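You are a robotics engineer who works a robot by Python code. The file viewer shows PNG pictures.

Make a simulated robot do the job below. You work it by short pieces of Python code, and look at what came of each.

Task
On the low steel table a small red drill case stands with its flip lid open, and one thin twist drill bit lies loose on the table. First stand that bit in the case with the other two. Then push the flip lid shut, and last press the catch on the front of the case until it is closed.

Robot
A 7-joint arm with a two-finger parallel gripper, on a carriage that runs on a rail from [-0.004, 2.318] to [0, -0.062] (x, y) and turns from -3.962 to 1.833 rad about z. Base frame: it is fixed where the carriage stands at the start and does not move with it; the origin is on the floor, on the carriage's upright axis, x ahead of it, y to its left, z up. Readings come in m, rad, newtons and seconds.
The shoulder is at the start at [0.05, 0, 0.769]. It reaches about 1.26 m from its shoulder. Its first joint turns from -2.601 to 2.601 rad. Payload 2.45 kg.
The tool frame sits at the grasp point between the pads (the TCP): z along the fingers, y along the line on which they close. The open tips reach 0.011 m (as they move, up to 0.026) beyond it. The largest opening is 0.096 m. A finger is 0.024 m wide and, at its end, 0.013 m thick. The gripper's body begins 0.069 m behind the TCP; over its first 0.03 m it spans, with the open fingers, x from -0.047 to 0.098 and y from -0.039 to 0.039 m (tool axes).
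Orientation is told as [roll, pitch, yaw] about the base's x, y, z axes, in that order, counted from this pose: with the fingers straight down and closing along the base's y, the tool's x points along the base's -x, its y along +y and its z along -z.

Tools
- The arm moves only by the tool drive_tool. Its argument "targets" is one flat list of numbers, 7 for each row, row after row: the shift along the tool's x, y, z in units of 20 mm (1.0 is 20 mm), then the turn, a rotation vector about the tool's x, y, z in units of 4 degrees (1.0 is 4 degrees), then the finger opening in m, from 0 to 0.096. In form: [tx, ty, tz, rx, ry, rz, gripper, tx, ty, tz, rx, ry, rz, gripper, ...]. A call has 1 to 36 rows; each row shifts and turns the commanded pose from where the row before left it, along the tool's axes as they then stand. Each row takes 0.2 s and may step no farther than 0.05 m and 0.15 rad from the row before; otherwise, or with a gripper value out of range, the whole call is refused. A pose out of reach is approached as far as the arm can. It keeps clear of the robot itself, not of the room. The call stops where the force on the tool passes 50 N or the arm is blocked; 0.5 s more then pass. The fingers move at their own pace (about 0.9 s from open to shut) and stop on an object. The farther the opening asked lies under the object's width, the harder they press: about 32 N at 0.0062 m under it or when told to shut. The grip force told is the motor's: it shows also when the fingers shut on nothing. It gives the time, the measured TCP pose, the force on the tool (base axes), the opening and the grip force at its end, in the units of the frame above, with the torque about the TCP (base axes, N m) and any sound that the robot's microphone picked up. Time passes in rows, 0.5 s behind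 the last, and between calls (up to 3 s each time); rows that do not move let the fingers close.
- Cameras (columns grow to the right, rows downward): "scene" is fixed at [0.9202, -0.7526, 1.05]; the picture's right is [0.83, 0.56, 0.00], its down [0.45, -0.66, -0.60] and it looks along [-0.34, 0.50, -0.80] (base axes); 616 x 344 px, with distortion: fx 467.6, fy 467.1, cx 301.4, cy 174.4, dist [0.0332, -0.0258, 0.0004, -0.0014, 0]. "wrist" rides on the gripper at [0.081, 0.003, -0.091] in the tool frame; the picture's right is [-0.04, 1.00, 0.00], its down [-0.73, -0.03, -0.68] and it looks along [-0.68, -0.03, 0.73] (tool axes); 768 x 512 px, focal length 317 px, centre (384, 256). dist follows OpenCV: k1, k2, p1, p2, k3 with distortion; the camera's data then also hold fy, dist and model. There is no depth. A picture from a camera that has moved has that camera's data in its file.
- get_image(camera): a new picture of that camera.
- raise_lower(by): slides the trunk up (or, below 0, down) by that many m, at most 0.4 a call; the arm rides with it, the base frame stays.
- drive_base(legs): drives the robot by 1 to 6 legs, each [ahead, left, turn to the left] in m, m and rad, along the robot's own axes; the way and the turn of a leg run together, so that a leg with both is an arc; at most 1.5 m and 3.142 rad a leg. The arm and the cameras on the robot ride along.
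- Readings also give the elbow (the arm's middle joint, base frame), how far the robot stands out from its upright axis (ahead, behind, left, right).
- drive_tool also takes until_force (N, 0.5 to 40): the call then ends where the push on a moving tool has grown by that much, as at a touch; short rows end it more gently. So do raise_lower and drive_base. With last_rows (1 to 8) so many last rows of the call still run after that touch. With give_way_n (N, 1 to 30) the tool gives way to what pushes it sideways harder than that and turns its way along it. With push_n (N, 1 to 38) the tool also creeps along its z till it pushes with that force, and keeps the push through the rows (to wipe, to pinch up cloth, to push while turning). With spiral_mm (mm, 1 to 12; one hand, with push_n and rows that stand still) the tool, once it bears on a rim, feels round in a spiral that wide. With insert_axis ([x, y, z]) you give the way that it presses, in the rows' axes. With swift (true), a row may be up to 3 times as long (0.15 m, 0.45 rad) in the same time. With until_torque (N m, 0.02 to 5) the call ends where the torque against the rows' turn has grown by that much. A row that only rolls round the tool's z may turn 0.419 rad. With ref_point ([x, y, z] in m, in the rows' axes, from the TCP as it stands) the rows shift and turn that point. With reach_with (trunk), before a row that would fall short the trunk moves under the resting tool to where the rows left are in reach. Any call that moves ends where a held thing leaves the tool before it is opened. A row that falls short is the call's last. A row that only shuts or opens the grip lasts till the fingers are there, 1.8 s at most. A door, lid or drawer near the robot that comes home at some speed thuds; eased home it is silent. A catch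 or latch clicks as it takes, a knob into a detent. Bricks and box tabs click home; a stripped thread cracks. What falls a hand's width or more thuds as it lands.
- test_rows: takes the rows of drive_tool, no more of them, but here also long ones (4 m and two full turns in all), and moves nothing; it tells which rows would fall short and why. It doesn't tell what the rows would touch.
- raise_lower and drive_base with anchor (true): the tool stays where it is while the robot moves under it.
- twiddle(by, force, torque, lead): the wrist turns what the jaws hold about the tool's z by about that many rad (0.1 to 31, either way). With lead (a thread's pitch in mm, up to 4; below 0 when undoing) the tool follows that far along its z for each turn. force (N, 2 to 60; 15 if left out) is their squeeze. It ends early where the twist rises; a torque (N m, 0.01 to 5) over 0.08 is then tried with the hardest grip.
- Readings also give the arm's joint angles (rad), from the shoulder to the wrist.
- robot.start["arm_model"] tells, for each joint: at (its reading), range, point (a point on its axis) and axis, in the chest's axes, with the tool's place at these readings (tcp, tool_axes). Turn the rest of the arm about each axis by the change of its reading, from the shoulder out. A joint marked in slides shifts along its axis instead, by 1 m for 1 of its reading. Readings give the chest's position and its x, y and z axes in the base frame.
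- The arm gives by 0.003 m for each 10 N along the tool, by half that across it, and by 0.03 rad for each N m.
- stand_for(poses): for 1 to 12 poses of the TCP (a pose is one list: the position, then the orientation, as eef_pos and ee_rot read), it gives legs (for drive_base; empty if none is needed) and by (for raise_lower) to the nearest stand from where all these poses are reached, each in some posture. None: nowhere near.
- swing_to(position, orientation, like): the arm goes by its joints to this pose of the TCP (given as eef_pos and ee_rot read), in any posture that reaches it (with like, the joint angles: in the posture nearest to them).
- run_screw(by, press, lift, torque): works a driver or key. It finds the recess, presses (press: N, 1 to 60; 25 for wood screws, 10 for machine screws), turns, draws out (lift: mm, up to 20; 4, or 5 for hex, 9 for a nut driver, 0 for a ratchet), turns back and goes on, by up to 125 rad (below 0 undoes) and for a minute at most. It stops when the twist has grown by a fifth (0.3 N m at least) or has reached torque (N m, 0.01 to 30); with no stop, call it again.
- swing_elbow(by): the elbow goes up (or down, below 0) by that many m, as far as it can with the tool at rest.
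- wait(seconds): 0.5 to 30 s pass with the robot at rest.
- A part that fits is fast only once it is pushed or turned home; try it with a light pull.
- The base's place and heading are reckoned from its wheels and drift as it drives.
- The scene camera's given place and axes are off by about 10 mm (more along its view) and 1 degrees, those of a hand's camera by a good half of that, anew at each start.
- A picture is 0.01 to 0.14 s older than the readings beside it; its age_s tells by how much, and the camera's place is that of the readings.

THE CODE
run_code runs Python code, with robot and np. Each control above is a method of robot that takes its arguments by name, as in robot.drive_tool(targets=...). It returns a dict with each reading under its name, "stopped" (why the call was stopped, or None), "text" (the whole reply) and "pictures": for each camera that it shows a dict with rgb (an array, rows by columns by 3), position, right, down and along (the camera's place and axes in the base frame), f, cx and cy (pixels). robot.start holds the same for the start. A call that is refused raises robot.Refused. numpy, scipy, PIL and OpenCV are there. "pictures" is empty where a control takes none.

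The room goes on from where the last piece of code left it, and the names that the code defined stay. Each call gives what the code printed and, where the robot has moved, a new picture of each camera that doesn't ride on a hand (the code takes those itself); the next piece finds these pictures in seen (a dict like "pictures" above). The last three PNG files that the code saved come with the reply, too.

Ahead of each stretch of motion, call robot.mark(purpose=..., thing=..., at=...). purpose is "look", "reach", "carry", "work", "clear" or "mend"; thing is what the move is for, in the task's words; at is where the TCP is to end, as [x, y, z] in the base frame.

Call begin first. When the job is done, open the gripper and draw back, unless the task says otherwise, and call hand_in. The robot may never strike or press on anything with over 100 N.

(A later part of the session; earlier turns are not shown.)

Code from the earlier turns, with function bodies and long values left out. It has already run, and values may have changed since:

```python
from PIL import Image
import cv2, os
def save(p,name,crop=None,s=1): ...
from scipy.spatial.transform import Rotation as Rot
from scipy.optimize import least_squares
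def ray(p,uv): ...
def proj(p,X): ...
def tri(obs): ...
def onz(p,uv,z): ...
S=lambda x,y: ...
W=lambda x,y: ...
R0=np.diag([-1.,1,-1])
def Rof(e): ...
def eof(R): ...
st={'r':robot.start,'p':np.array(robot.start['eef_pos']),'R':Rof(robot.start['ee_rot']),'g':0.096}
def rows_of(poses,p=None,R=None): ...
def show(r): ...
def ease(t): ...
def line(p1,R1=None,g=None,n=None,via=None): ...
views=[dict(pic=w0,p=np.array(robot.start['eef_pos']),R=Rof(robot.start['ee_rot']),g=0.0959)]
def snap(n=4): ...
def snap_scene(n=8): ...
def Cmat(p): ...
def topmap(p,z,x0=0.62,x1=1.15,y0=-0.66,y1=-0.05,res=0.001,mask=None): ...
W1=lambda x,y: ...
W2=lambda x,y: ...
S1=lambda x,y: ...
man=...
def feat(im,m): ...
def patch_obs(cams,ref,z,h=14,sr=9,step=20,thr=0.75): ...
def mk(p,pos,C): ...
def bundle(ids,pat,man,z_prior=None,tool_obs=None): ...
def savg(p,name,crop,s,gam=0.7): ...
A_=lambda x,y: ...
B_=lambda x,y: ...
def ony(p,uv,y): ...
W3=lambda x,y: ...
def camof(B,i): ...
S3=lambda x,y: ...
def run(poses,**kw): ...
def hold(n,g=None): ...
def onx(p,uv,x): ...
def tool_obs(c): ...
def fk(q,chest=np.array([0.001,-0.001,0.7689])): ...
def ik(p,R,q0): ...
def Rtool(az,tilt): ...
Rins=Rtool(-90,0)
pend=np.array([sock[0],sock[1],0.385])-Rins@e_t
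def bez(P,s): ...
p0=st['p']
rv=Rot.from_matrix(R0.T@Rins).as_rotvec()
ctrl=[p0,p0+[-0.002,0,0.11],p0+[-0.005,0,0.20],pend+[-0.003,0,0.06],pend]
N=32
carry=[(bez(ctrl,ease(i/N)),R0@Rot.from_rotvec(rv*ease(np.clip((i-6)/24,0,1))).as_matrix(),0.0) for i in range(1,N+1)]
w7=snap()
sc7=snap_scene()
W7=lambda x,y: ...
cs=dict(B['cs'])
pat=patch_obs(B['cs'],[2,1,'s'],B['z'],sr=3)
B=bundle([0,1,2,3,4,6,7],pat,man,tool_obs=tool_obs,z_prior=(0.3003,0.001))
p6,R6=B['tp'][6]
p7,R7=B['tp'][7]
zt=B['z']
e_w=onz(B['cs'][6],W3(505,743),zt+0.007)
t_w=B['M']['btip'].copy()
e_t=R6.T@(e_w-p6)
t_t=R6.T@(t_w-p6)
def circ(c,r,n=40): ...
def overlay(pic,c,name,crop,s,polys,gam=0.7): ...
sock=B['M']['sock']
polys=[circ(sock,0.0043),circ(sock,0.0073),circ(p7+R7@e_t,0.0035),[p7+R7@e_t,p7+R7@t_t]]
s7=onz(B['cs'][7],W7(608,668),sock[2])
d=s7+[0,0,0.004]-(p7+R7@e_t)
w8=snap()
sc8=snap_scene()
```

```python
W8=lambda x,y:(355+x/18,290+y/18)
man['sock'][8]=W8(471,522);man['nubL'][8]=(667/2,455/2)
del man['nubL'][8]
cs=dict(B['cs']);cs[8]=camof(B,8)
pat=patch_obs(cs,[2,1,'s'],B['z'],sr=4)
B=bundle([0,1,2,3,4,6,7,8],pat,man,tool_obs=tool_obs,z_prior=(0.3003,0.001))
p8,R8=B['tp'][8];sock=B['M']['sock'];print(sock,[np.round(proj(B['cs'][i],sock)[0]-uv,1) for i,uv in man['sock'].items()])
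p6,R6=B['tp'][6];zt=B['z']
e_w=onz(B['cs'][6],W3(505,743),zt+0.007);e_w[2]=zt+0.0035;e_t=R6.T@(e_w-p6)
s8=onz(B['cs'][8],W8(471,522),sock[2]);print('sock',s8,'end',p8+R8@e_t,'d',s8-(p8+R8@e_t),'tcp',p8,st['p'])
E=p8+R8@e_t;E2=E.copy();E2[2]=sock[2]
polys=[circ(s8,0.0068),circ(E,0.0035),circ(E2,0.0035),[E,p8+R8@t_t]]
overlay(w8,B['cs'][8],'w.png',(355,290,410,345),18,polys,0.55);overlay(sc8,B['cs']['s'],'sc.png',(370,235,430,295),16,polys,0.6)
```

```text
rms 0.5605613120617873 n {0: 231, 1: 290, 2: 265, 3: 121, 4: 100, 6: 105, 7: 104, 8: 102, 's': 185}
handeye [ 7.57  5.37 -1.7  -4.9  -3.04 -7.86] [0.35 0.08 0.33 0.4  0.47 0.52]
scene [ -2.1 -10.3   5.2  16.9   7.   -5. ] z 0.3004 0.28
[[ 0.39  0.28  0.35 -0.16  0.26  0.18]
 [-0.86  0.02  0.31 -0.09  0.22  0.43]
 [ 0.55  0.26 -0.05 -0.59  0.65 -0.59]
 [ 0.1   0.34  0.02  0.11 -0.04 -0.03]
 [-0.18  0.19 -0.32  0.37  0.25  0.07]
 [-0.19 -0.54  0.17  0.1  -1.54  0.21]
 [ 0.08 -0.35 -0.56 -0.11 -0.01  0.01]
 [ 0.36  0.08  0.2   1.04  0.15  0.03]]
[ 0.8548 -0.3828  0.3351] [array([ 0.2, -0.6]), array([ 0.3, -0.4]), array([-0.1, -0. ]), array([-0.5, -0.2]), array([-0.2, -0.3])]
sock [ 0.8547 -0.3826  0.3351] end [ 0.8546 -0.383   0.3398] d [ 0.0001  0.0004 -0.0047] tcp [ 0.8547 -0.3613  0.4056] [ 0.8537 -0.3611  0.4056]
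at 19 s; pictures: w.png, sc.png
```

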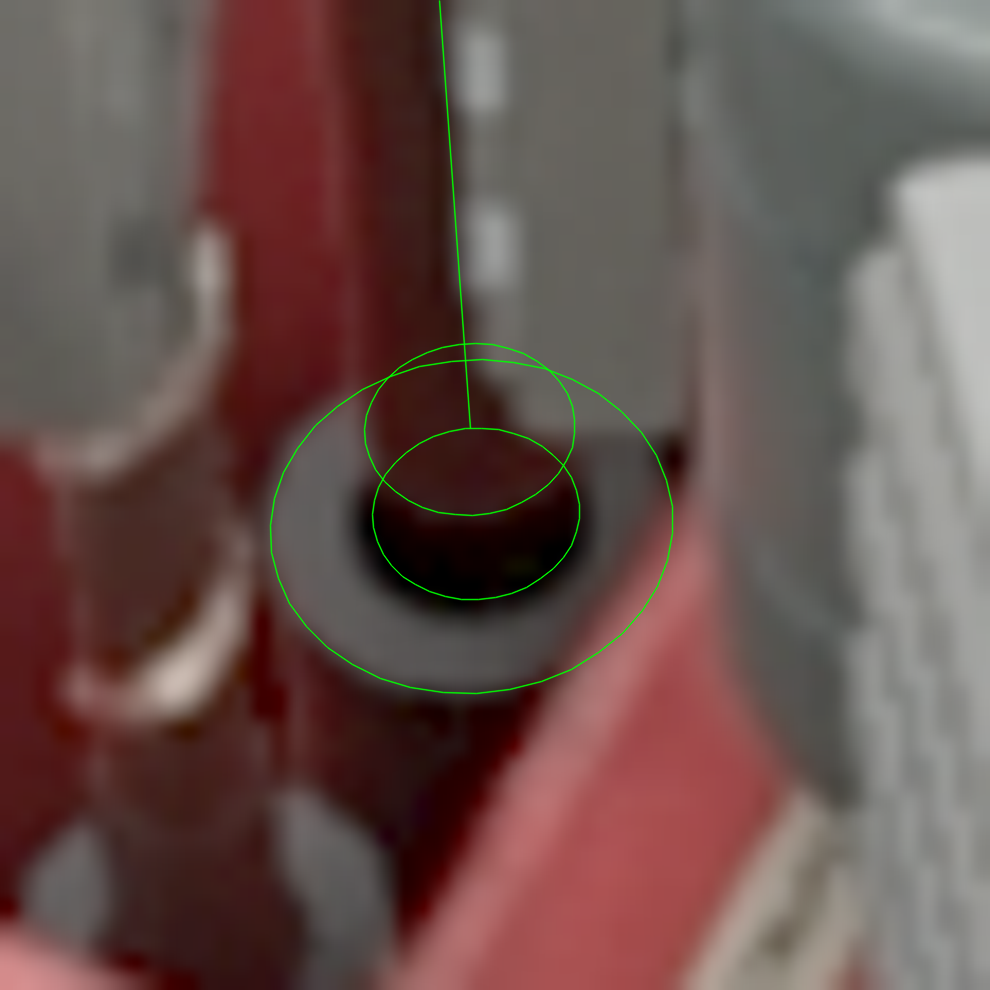

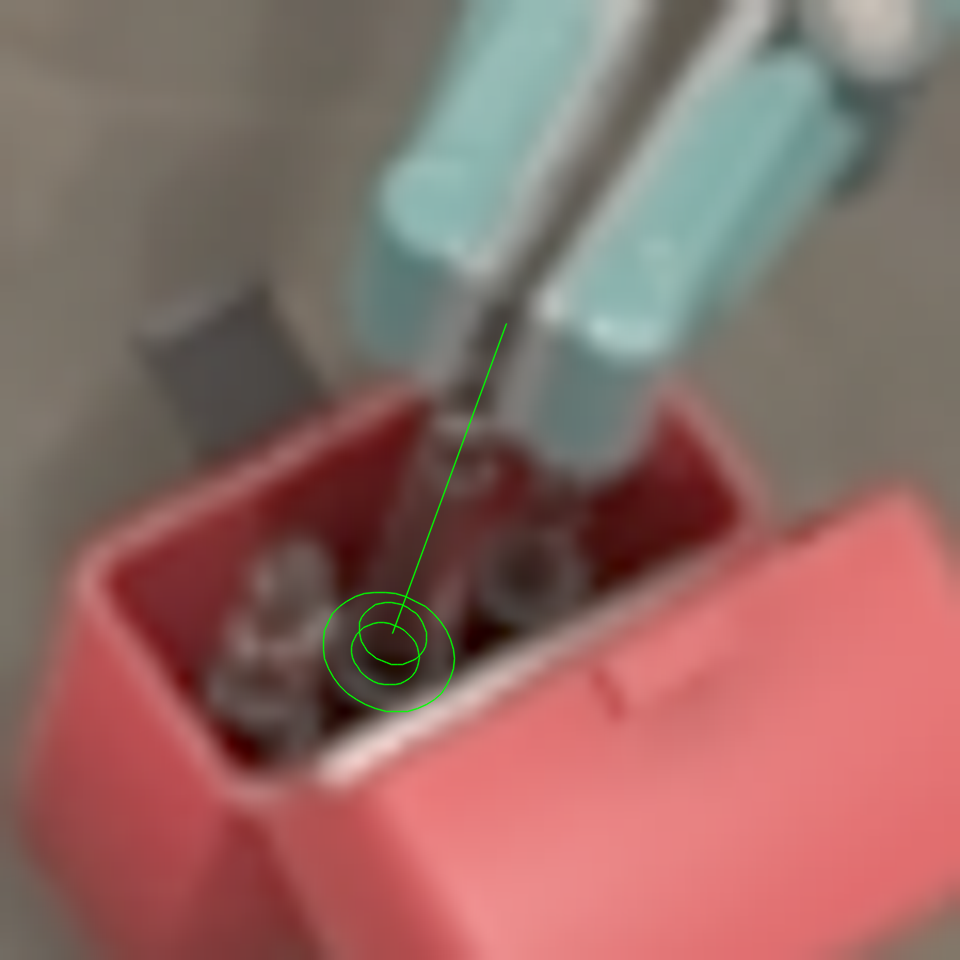

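```python
q0=st['p']+[0.00025,0.0003,0]
zs=np.r_[0.405,0.404,0.403,0.402,0.401,0.400,0.399,0.3975,0.3955,0.393,0.3905,0.388,0.3865,0.3855]
r=run([(np.array([q0[0],q0[1],z]),Rins,0.0) for z in zs],until_force=2.5)
w9=snap();sc9=snap_scene()
savg(w9,'w.png',(320,210,440,360),7,0.55);savg(sc9,'sc.png',(360,225,450,315),11,0.6)
```

```text
{'stopped': "stopped in row 8: the force on the tool changed by as much as was asked; the commanded pose now lies on the row's line, as far along as the tool got", 'clock': 21.5, 'eef_pos': [0.8538, -0.3609, 0.4022], 'ee_rot': [-0.428, 1.568, 1.145], 'ft_force': [-0.5, 0.1, 1.4], 'torque': [-0.02, -0.03, -0.03], 'opening': 0.0057, 'gripper_force': 31.0, 'joint angles': [0.178, 1.148, 0.218, 0.218, -1.644, -1.407, -1.141], 'chest position': [0.001, -0.001, 0.7689]}
{"joints allow a turn about the tool's z of": [4.014, -1.745], 'stopped in row 8': "the force on the tool changed by as much as was asked; the commanded pose now lies on the row's line, as far along as the tool got"}
at 22 s; pictures: scene, w.png, sc.png
```

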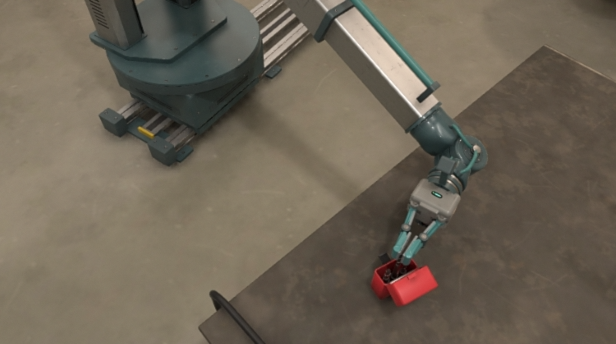

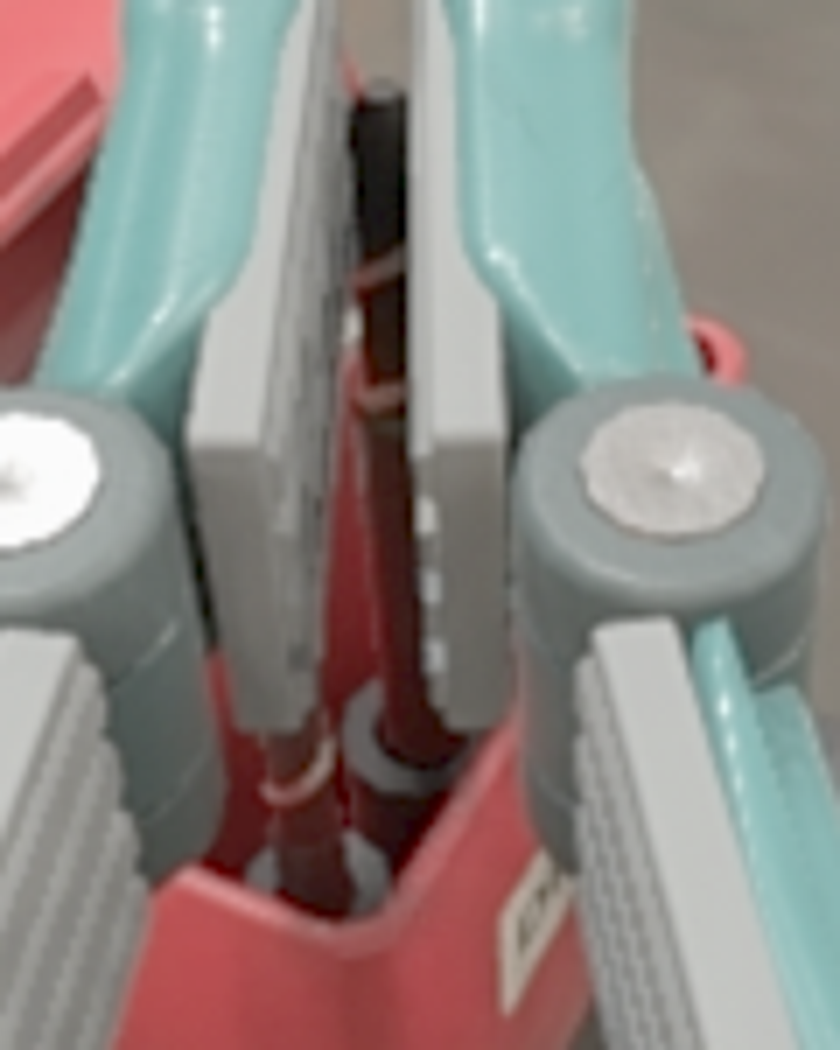

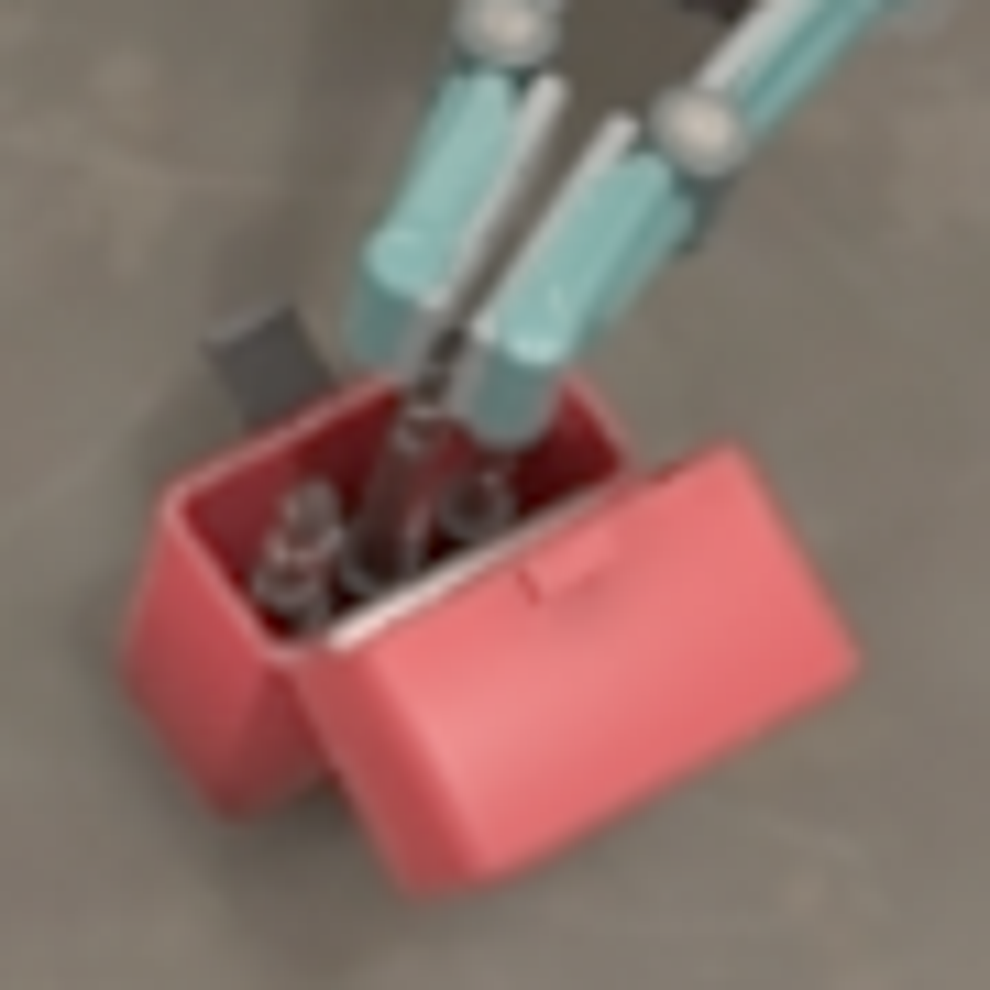

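```python
w9b=snap(12);views.pop()
savg(w9b,'w.png',(362,295,402,335),25,0.5)
cs=dict(B['cs']);cs[9]=camof(B,9)
pat=patch_obs(cs,[2,1,'s'],B['z'],sr=4)
B=bundle([0,1,2,3,4,6,7,8,9],pat,man,tool_obs=tool_obs,z_prior=(0.3003,0.001))
p9,R9=B['tp'][9];sock=B['M']['sock'];E=p9+R9@e_t;print(p9,B['tp'][8][0],E,sock)
overlay(w9b,B['cs'][9],'w2.png',(362,295,402,335),25,[circ(sock,0.0068),circ(E,0.0035)],0.5)
```

```text
rms 0.5621459749485495 n {0: 230, 1: 287, 2: 265, 3: 119, 4: 99, 6: 105, 7: 102, 8: 99, 9: 102, 's': 183}
handeye [ 7.71  5.37 -1.81 -4.84 -3.03 -8.03] [0.32 0.07 0.3  0.38 0.43 0.48]
scene [ -1.9 -10.2   5.3  16.9   6.5  -5. ] z 0.3005 0.25
[[ 0.4   0.3   0.37 -0.18  0.25  0.25]
 [-0.88  0.05  0.33 -0.11  0.18  0.48]
 [ 0.53  0.26 -0.03 -0.65  0.63 -0.55]
 [ 0.09  0.35  0.01  0.   -0.07 -0.  ]
 [-0.2   0.21 -0.29  0.27  0.33  0.15]
 [-0.23 -0.54  0.18  0.01 -1.57  0.28]
 [-0.03 -0.39 -0.6  -0.31  0.1   0.02]
 [ 0.24  0.01  0.18  0.86  0.08  0.04]
 [ 0.34  0.06 -0.04  0.82  0.04 -0.39]]
[ 0.8541 -0.3608  0.4018] [ 0.8546 -0.3613  0.4056] [ 0.854  -0.3825  0.336 ] [ 0.8547 -0.3828  0.3352]
at 22 s; pictures: w.png, w2.png
```

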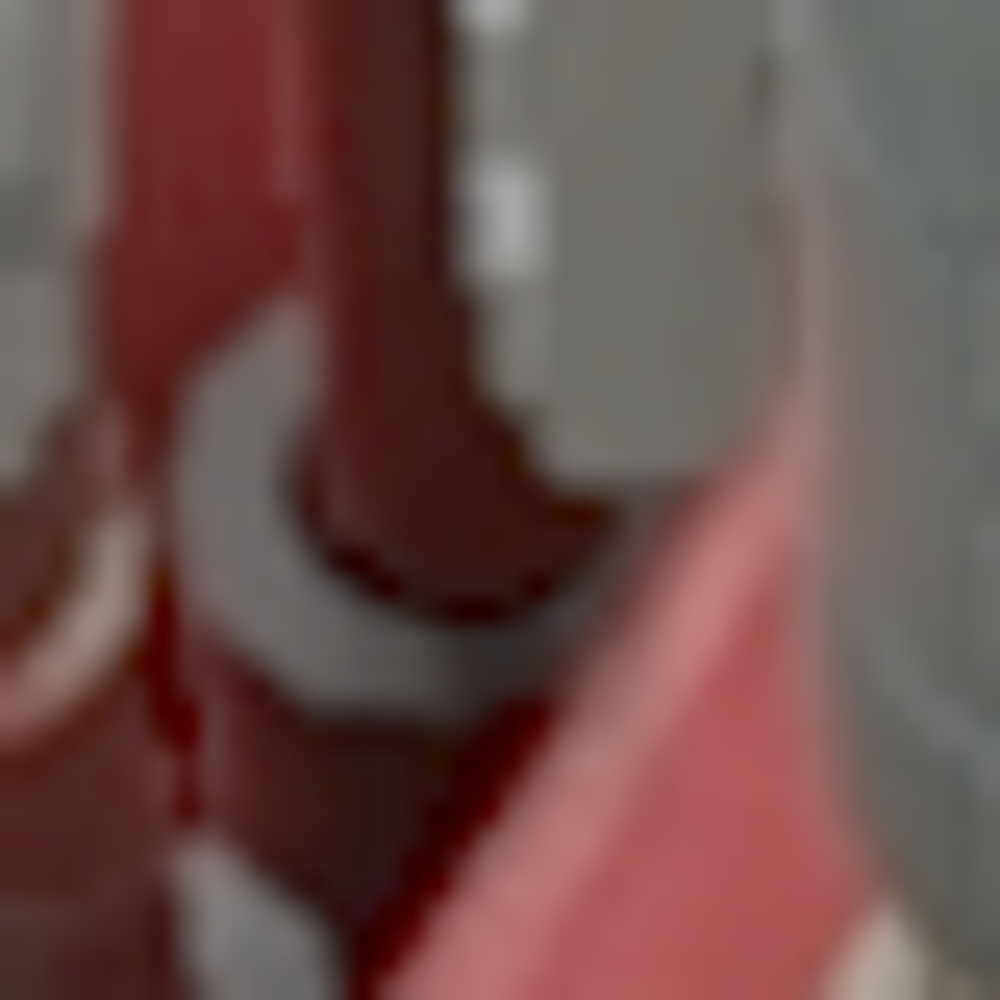

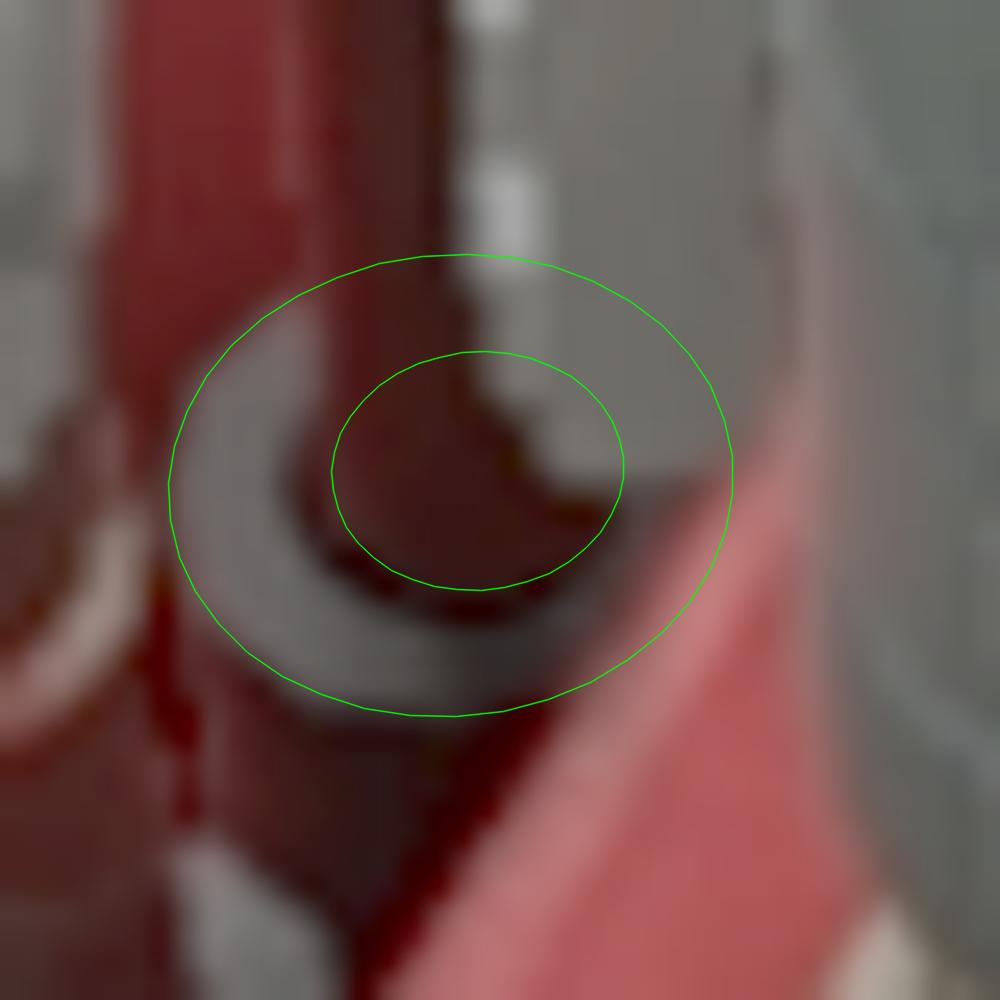

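```python
st['p']=np.array([q0[0],q0[1],0.4018]);st['R']=Rins
q1=st['p']+[0.0007,0.00025,0.0003]
r=run([(q1,Rins,0.0)]*3)
w10=snap(10)
savg(w10,'w.png',(362,295,402,335),25,0.5)
```

```text
{'stopped': None, 'clock': 22.2, 'eef_pos': [0.855, -0.3602, 0.4012], 'ee_rot': [-0.107, 1.569, 1.463], 'ft_force': [-0.1, 0.4, 0.4], 'torque': [-0.02, 0.04, -0.01], 'opening': 0.0057, 'gripper_force': 31.3, 'joint angles': [0.176, 1.148, 0.218, 0.218, -1.642, -1.407, -1.143], 'chest position': [0.001, -0.001, 0.7689]}
{'mean force': [-0.19, -0.1, 0.29], "joints allow a turn about the tool's z of": [4.014, -1.745]}
at 22 s; pictures: scene, w.png
```

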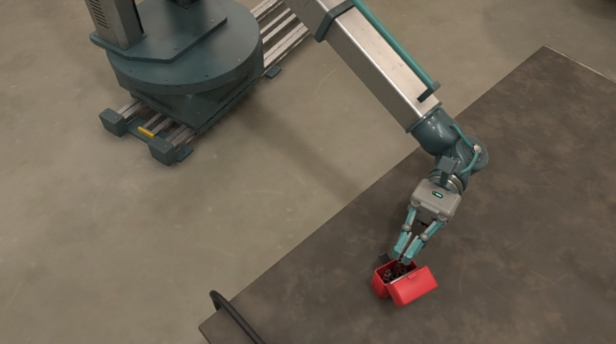

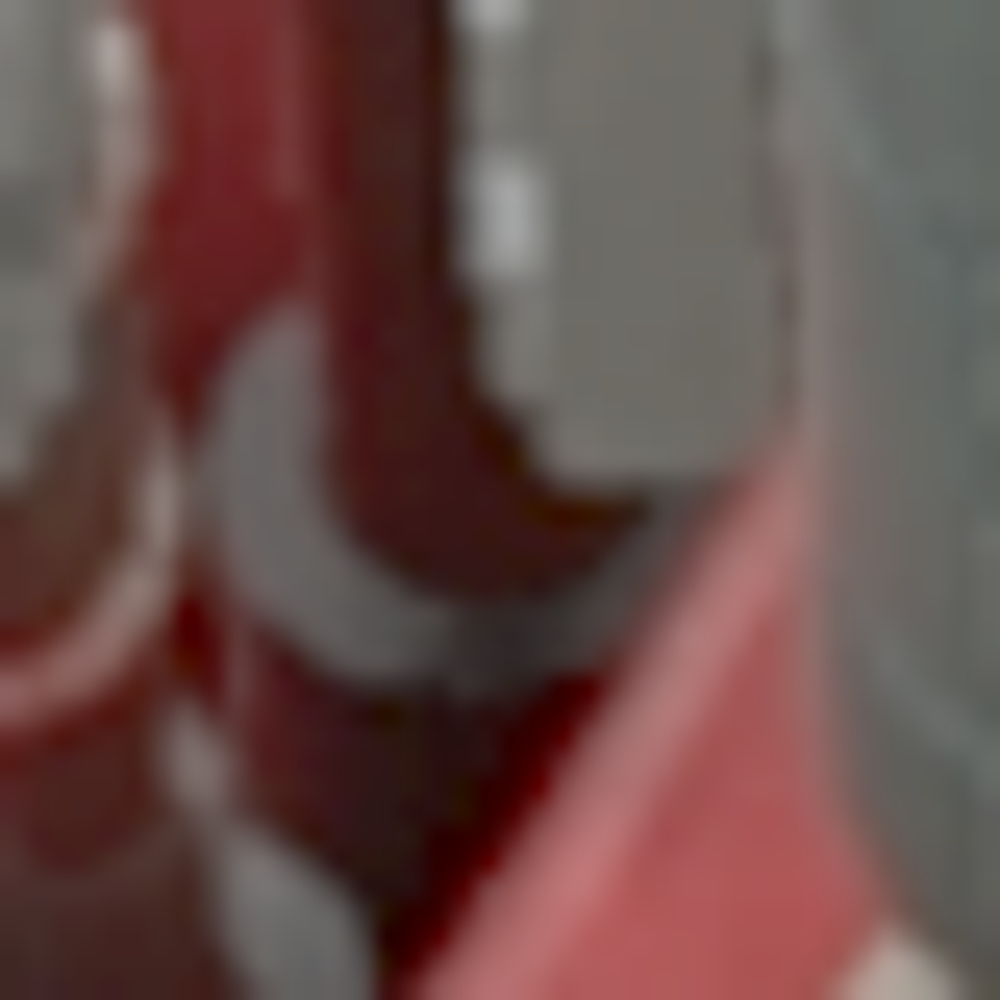

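```python
q1=st['p'].copy()
dz=[0.001,0.002,0.0035,0.0055,0.008,0.0105,0.013,0.0145,0.0155]
r=run([(q1-[0,0,d],Rins,0.0) for d in dz],until_force=3)
w11=snap();sc11=snap_scene()
savg(w11,'w.png',(320,210,440,360),7,0.55);savg(sc11,'sc.png',(360,225,450,315),11,0.6)
```

```text
{'stopped': "stopped in row 4: the force on the tool changed by as much as was asked; the commanded pose now lies on the row's line, as far along as the tool got", 'clock': 23.4, 'eef_pos': [0.8549, -0.3601, 0.4012], 'ee_rot': [-0.436, 1.569, 1.138], 'ft_force': [0.3, 0.1, 0.2], 'torque': [-0.02, -0.01, -0.03], 'opening': 0.0057, 'gripper_force': 31.4, 'joint angles': [0.176, 1.148, 0.218, 0.218, -1.644, -1.407, -1.141], 'chest position': [0.001, -0.001, 0.7688]}
{"joints allow a turn about the tool's z of": [4.014, -1.745], 'stopped in row 4': "the force on the tool changed by as much as was asked; the commanded pose now lies on the row's line, as far along as the tool got"}
at 23 s; pictures: scene, w.png, sc.png
```

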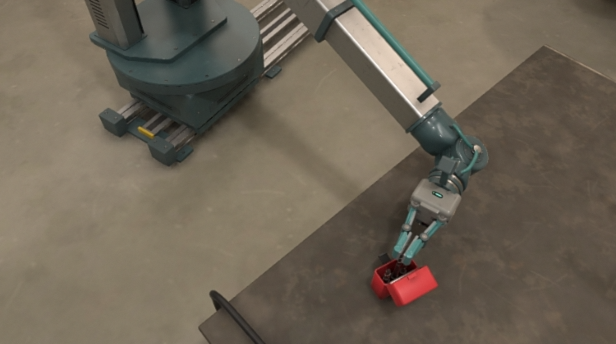

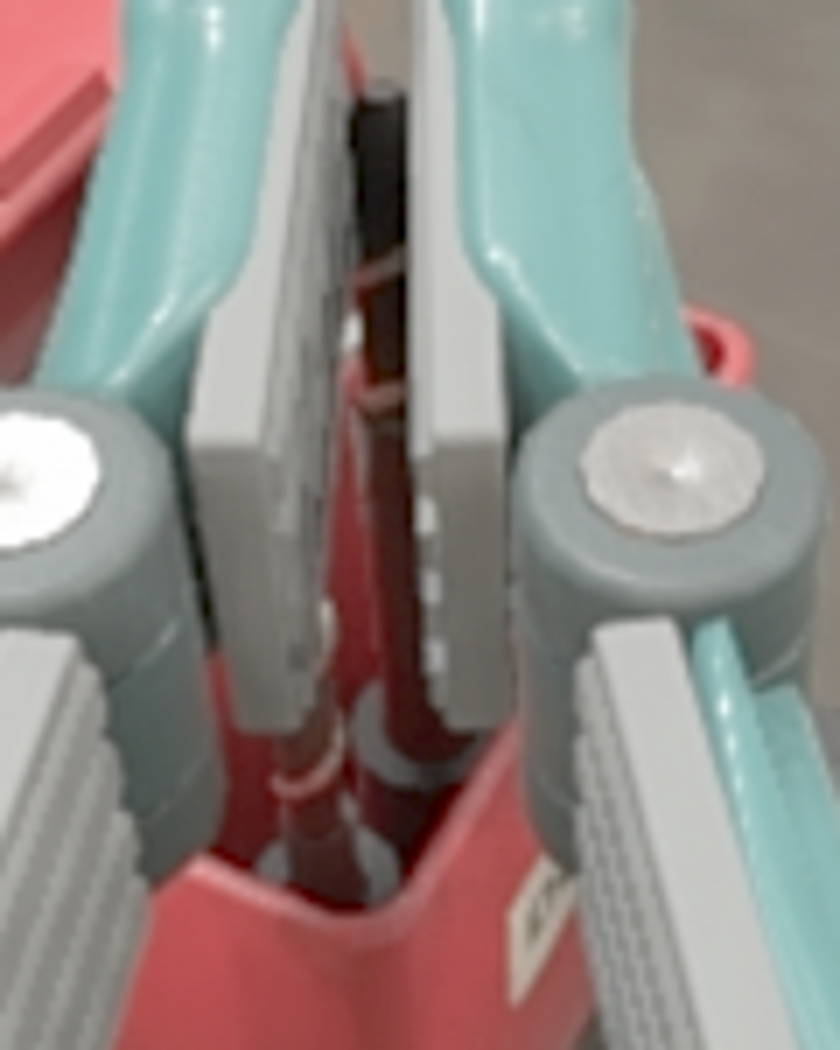

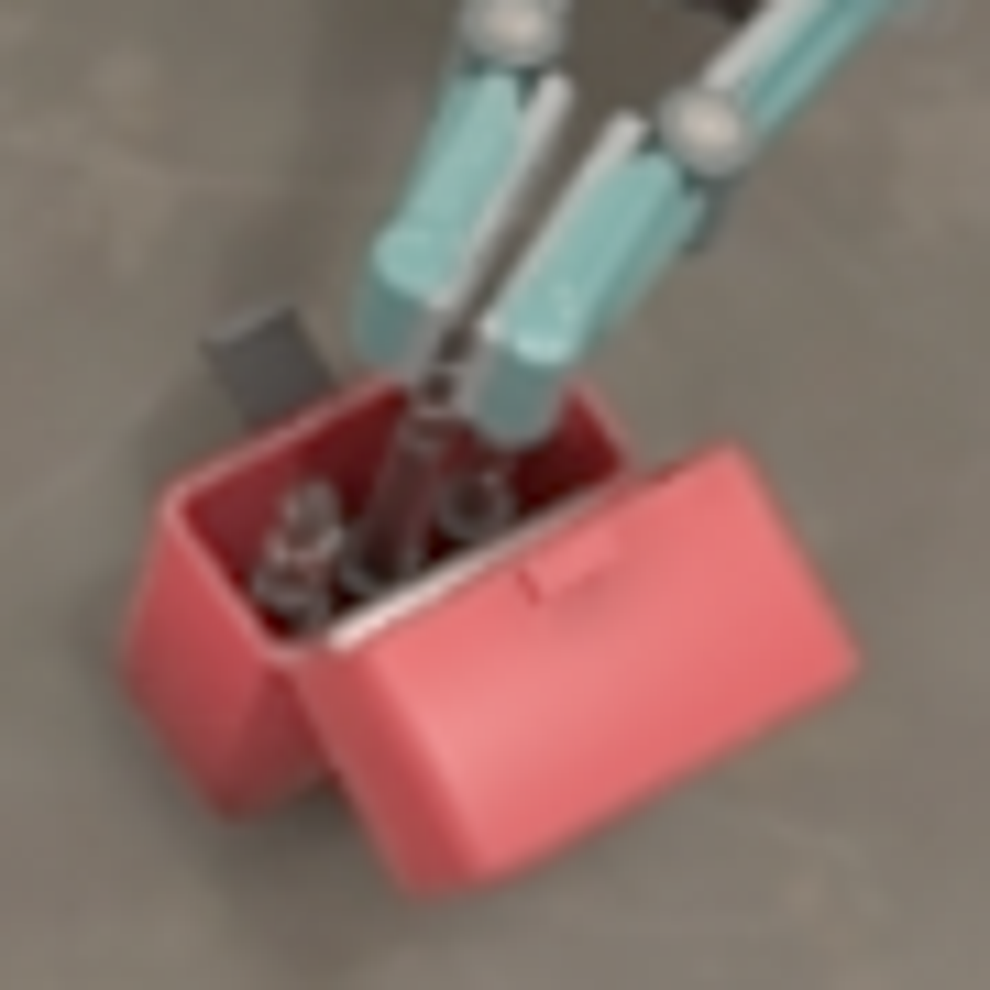

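```python
w11b=snap(12);views.pop()
cs=dict(B['cs']);cs[10]=camof(B,10);cs[11]=camof(B,11)
pat=patch_obs(cs,[2,1,'s'],B['z'],sr=4)
B=bundle([0,1,2,3,4,6,7,8,9,10,11],pat,man,tool_obs=tool_obs,z_prior=(0.3003,0.001))
sock=B['M']['sock'];print(sock)
for i in (8,9,10,11):
    p,R=B['tp'][i];print(i,p,p+R@e_t-sock)
p,R=B['tp'][11]
overlay(w11b,B['cs'][11],'w2.png',(362,295,402,335),25,[circ(sock,0.0068),circ(p+R@e_t,0.0035)],0.5)
def lum(p,crop,s,hi=45):
    a=np.asarray(p['rgb'],float)@[.299,.587,.114]
    a=a[crop[1]:crop[3],crop[0]:crop[2]]
    return np.clip(cv2.resize(a,None,fx=s,fy=s,interpolation=cv2.INTER_CUBIC)/hi*255,0,255).astype(np.uint8)
c=(366,300,396,330)
Image.fromarray(np.vstack([np.hstack([lum(w8,c,18),lum(w9b,c,18)]),np.hstack([lum(w10,c,18),lum(w11b,c,18)])])).save('w.png')
```

```text
rms 0.5591967394780387 n {0: 230, 1: 288, 2: 266, 3: 118, 4: 99, 6: 106, 7: 102, 8: 99, 9: 103, 10: 101, 11: 103, 's': 181}
handeye [ 7.71  5.42 -1.77 -4.92 -3.32 -7.82] [0.29 0.07 0.28 0.35 0.4  0.44]
scene [ -2.1 -10.    5.4  16.7   6.7  -4.8] z 0.3005 0.22
[[ 0.39  0.4   0.37 -0.25  0.25  0.22]
 [-0.91  0.07  0.34 -0.11  0.1   0.49]
 [ 0.5   0.27 -0.01 -0.65  0.57 -0.54]
 [ 0.08  0.35  0.04 -0.02 -0.07 -0.01]
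 [-0.2   0.2  -0.27  0.22  0.35  0.13]
 [-0.24 -0.54  0.21 -0.04 -1.52  0.27]
 [-0.04 -0.39 -0.58 -0.62  0.13 -0.14]
 [ 0.32  0.05  0.18  0.33  0.31 -0.3 ]
 [ 0.35  0.08  0.01  0.48 -0.01 -0.63]
 [ 0.05 -0.05 -0.06  1.46 -0.19  0.29]
 [ 0.   -0.09 -0.09 -0.11  0.04  0.55]]
[ 0.8547 -0.3828  0.3352]
8 [ 0.8547 -0.3613  0.4056] [-0.0002 -0.0002  0.0046]
9 [ 0.8541 -0.3607  0.4018] [-0.0007  0.0004  0.0009]
10 [ 0.855  -0.3601  0.4019] [0.0001 0.001  0.0009]
11 [ 0.8549 -0.3601  0.4018] [0.     0.001  0.0008]
at 23 s; pictures: w2.png, w.png
```

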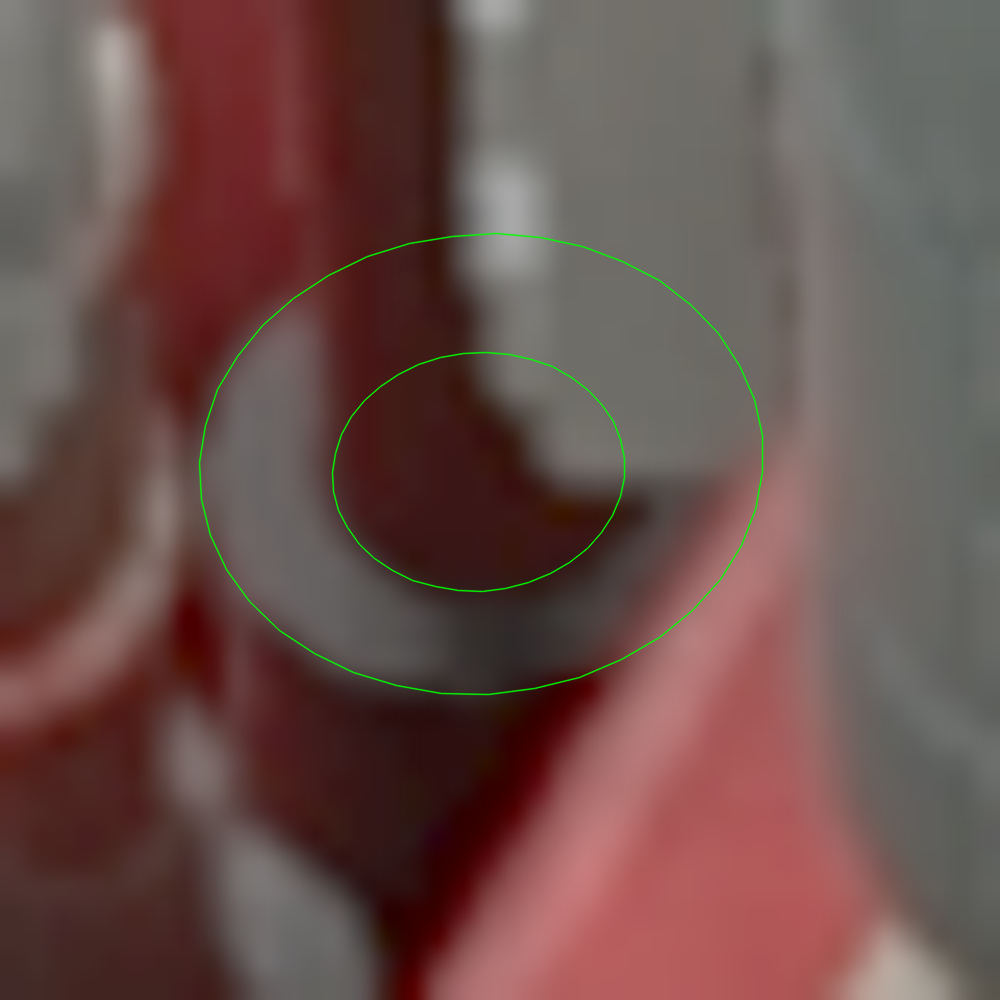

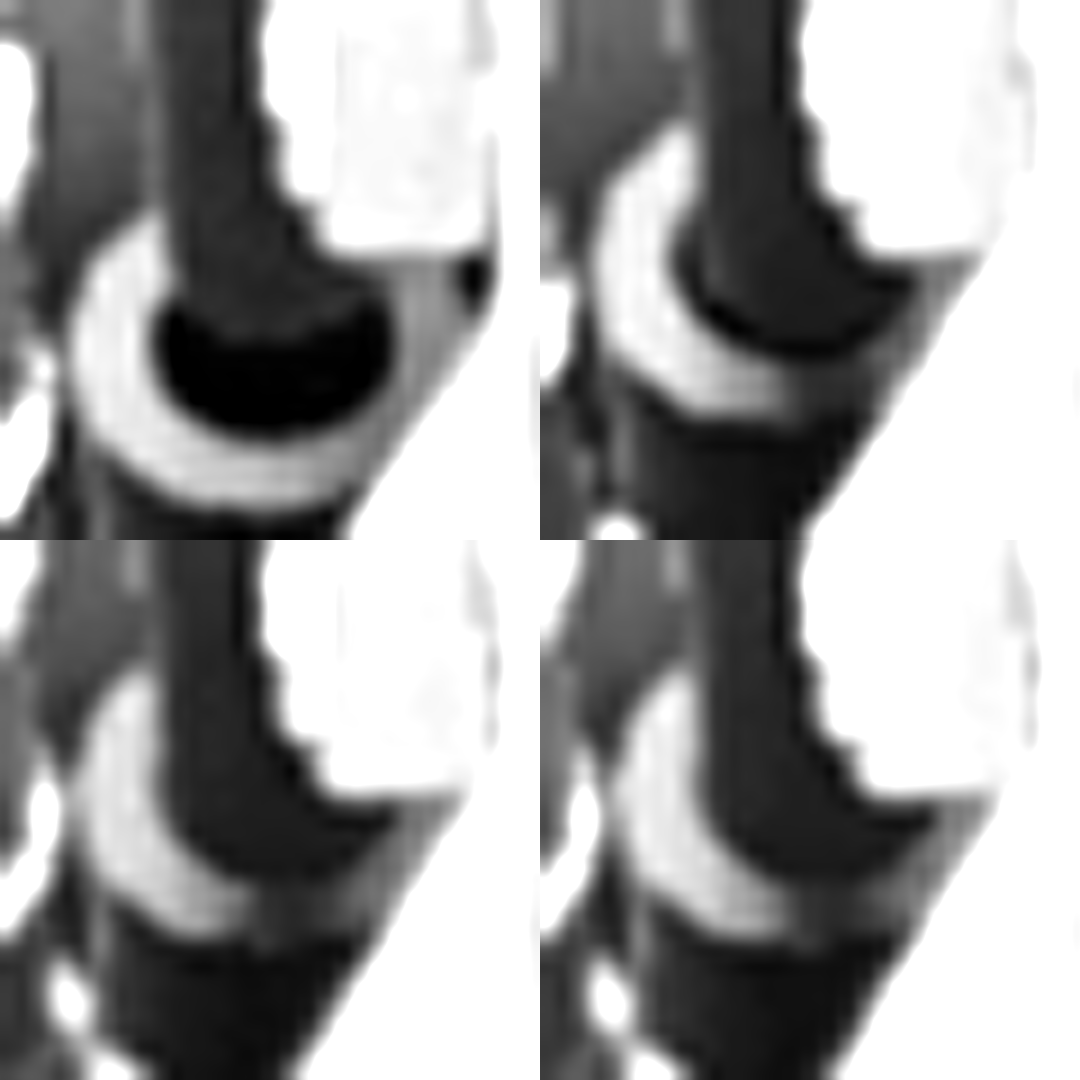

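```python
st['p']=np.array([q1[0],q1[1],0.4018]);st['R']=Rins
q2=st['p'].copy()
r=run([(q2+[-0.00005,-0.0003,-0.0001],Rins,0.0)]+[(q2+[-0.0001,-0.0006,-0.0003],Rins,0.0)]*4)
w12=snap(10)
c=(366,300,396,330)
Image.fromarray(np.hstack([lum(w9b,c,14),lum(w11b,c,14),lum(w12,c,14)])).save('w.png')
def locate(i):
    cs={k:B['cs'][k] for k in (1,2,11)};c0=camof(B,i);cs[i]=c0
    po=patch_obs(cs,[11],B['z'],sr=5,step=10)
    P=np.array([[k[0],k[1],B['z']] for k,o in po.items() if i in o]);U=np.array([o[i] for o in po.values() if i in o])
    v=views[i]
    def f(x):
        R=v['R']@Rot.from_rotvec(x[3:]*1e-3).as_matrix();p=v['p']+x[:3]*1e-3
        return p,R,mk(v['pic'],p+R@B['t'],R@B['C'])
    s=least_squares(lambda x:np.r_[((proj(f(x)[2],P)-U)/0.25).ravel(),x/1.0],np.zeros(6),loss='soft_l1')
    return f(s.x)
p,R,c12=locate(12);print(p,p+R@e_t-sock)
```

```text
{'stopped': None, 'clock': 24.7, 'eef_pos': [0.8547, -0.3619, 0.4005], 'ee_rot': [-0.166, 1.567, 1.41], 'ft_force': [-0.3, -0.8, 0.4], 'torque': [-0.03, -0.01, -0.04], 'opening': 0.0057, 'gripper_force': 31.0, 'joint angles': [0.178, 1.148, 0.218, 0.218, -1.642, -1.405, -1.143], 'chest position': [0.001, -0.001, 0.7689]}
{'mean force': [-0.22, -0.04, 0.55], "joints allow a turn about the tool's z of": [4.014, -1.745]}
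[ 0.8546 -0.3613  0.4017] [-0.0002 -0.0001  0.0007]
at 25 s; pictures: scene, w.png
```

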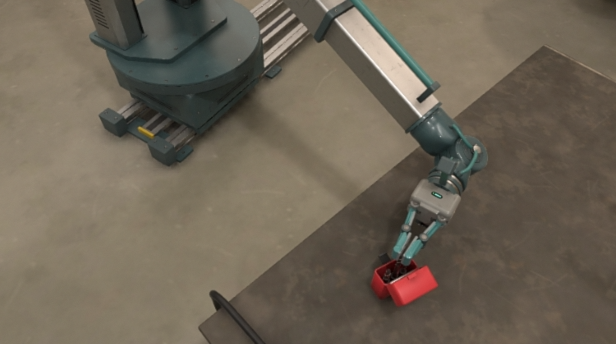

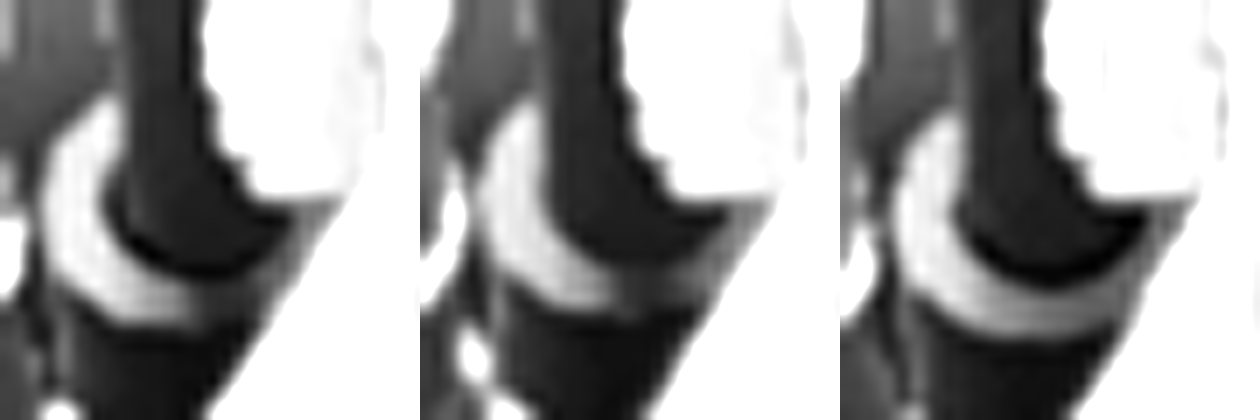

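```python
q3=st['p']+[0.00015,0.00012,0]
dz=[0.0002,0.0005,0.001,0.002,0.0035,0.0055,0.008,0.0105,0.013,0.015,0.016]
r=run([(q3-[0,0,d],Rins,0.0) for d in dz],until_force=3)
w13=snap(8);sc13=snap_scene()
savg(w13,'w.png',(320,210,440,360),7,0.55);savg(sc13,'sc.png',(360,225,450,315),11,0.6)
p,R,c13=locate(13);print(p,p+R@e_t-sock)
```

```text
{'stopped': None, 'clock': 27.3, 'eef_pos': [0.8552, -0.3621, 0.3853], 'ee_rot': [-0.163, 1.569, 1.409], 'ft_force': [-0.6, 0.2, -0.8], 'torque': [-0.02, -0.02, -0.02], 'opening': 0.0057, 'gripper_force': 30.4, 'joint angles': [0.178, 1.133, 0.222, 0.222, -1.646, -1.407, -1.126], 'chest position': [0.001, -0.001, 0.7689]}
{"joints allow a turn about the tool's z of": [4.014, -1.745]}
[ 0.8551 -0.3615  0.3861] [ 0.0003 -0.0003 -0.0149]
at 27 s; pictures: scene, w.png, sc.png
```

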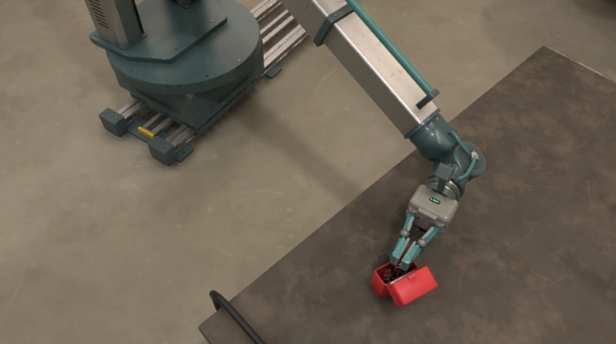

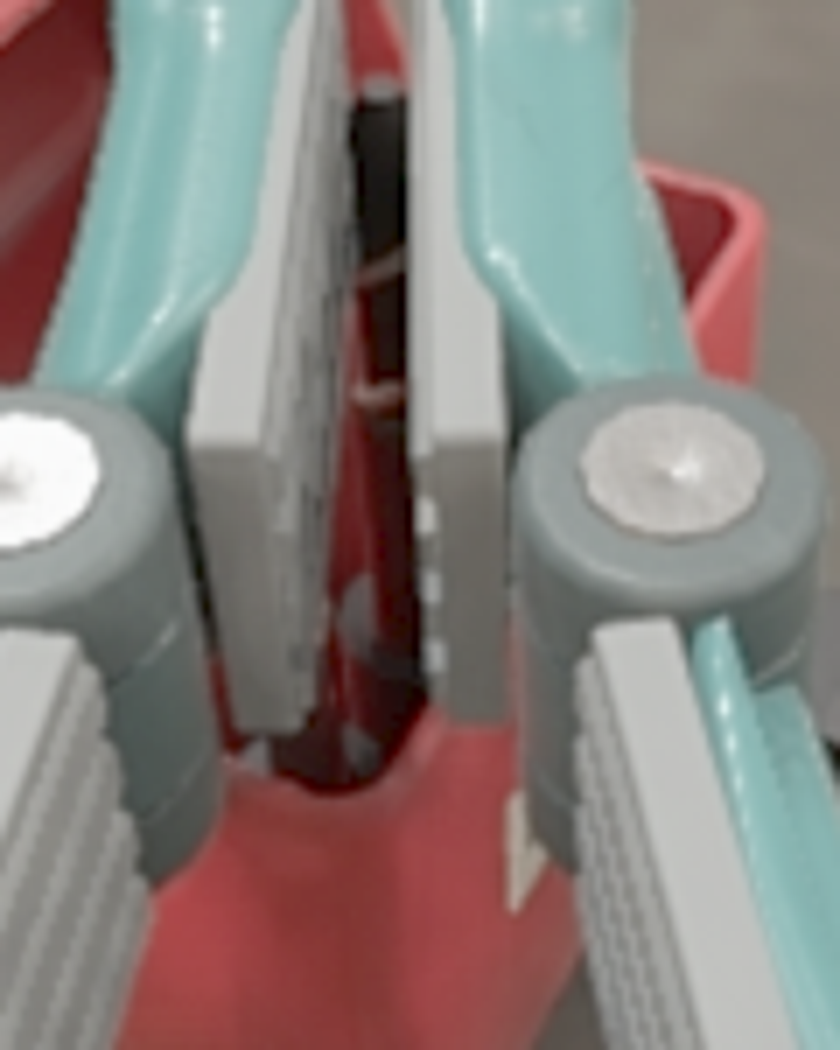

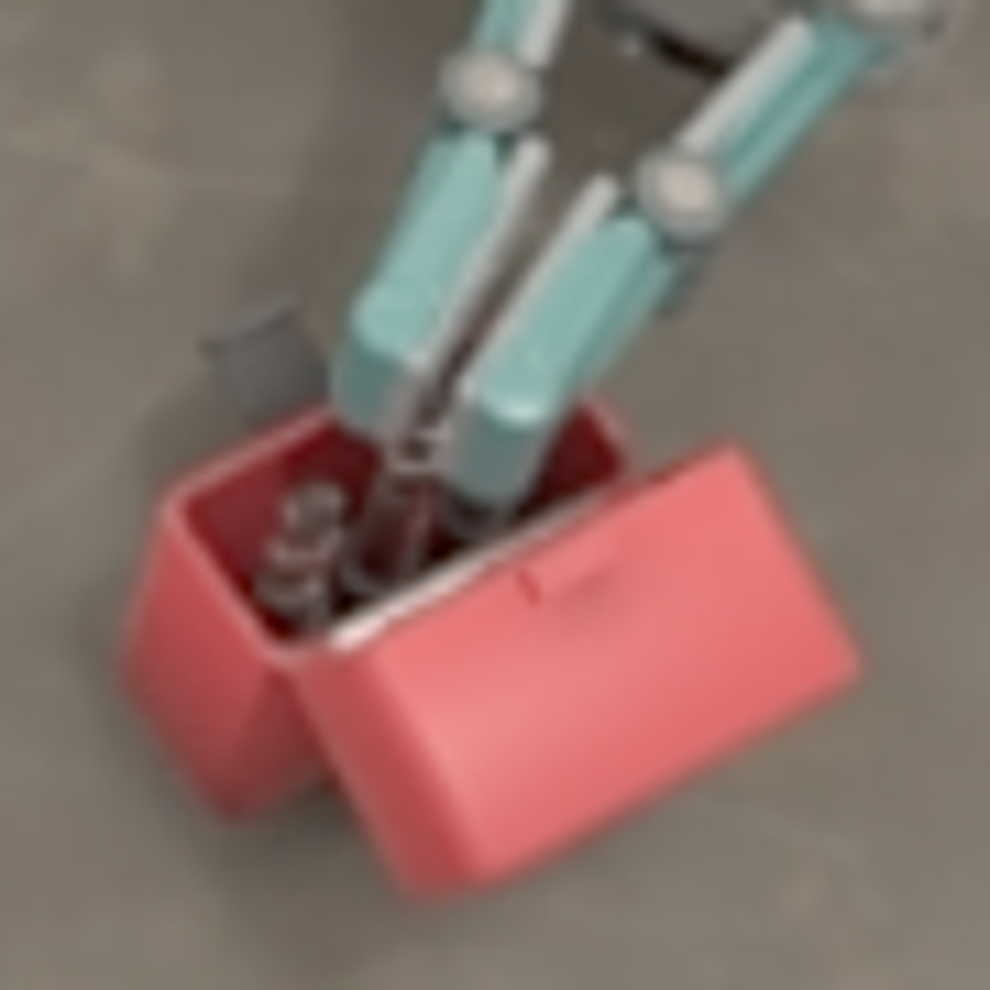

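```python
robot.mark(purpose='clear',thing='drill bit in the case',at=[float(x) for x in st['p']])
r=run(hold(2,0.014))
w14=snap(8);sc14=snap_scene()
savg(w14,'w.png',(240,160,490,380),5,0.6);savg(sc14,'sc.png',(360,225,450,315),11,0.6)
```

```text
{'stopped': None, 'clock': 28.3, 'eef_pos': [0.8552, -0.3621, 0.3852], 'ee_rot': [-0.224, 1.567, 1.349], 'ft_force': [0.4, 0.2, 0.1], 'torque': [-0.02, -0.01, -0.02], 'opening': 0.014, 'gripper_force': 0.0, 'joint angles': [0.178, 1.133, 0.222, 0.222, -1.646, -1.407, -1.126], 'chest position': [0.001, -0.001, 0.7689]}
{'mean force': [0.32, -0.09, -0.07], "joints allow a turn about the tool's z of": [4.014, -1.745]}
at 28 s; pictures: scene, w.png, sc.png
```

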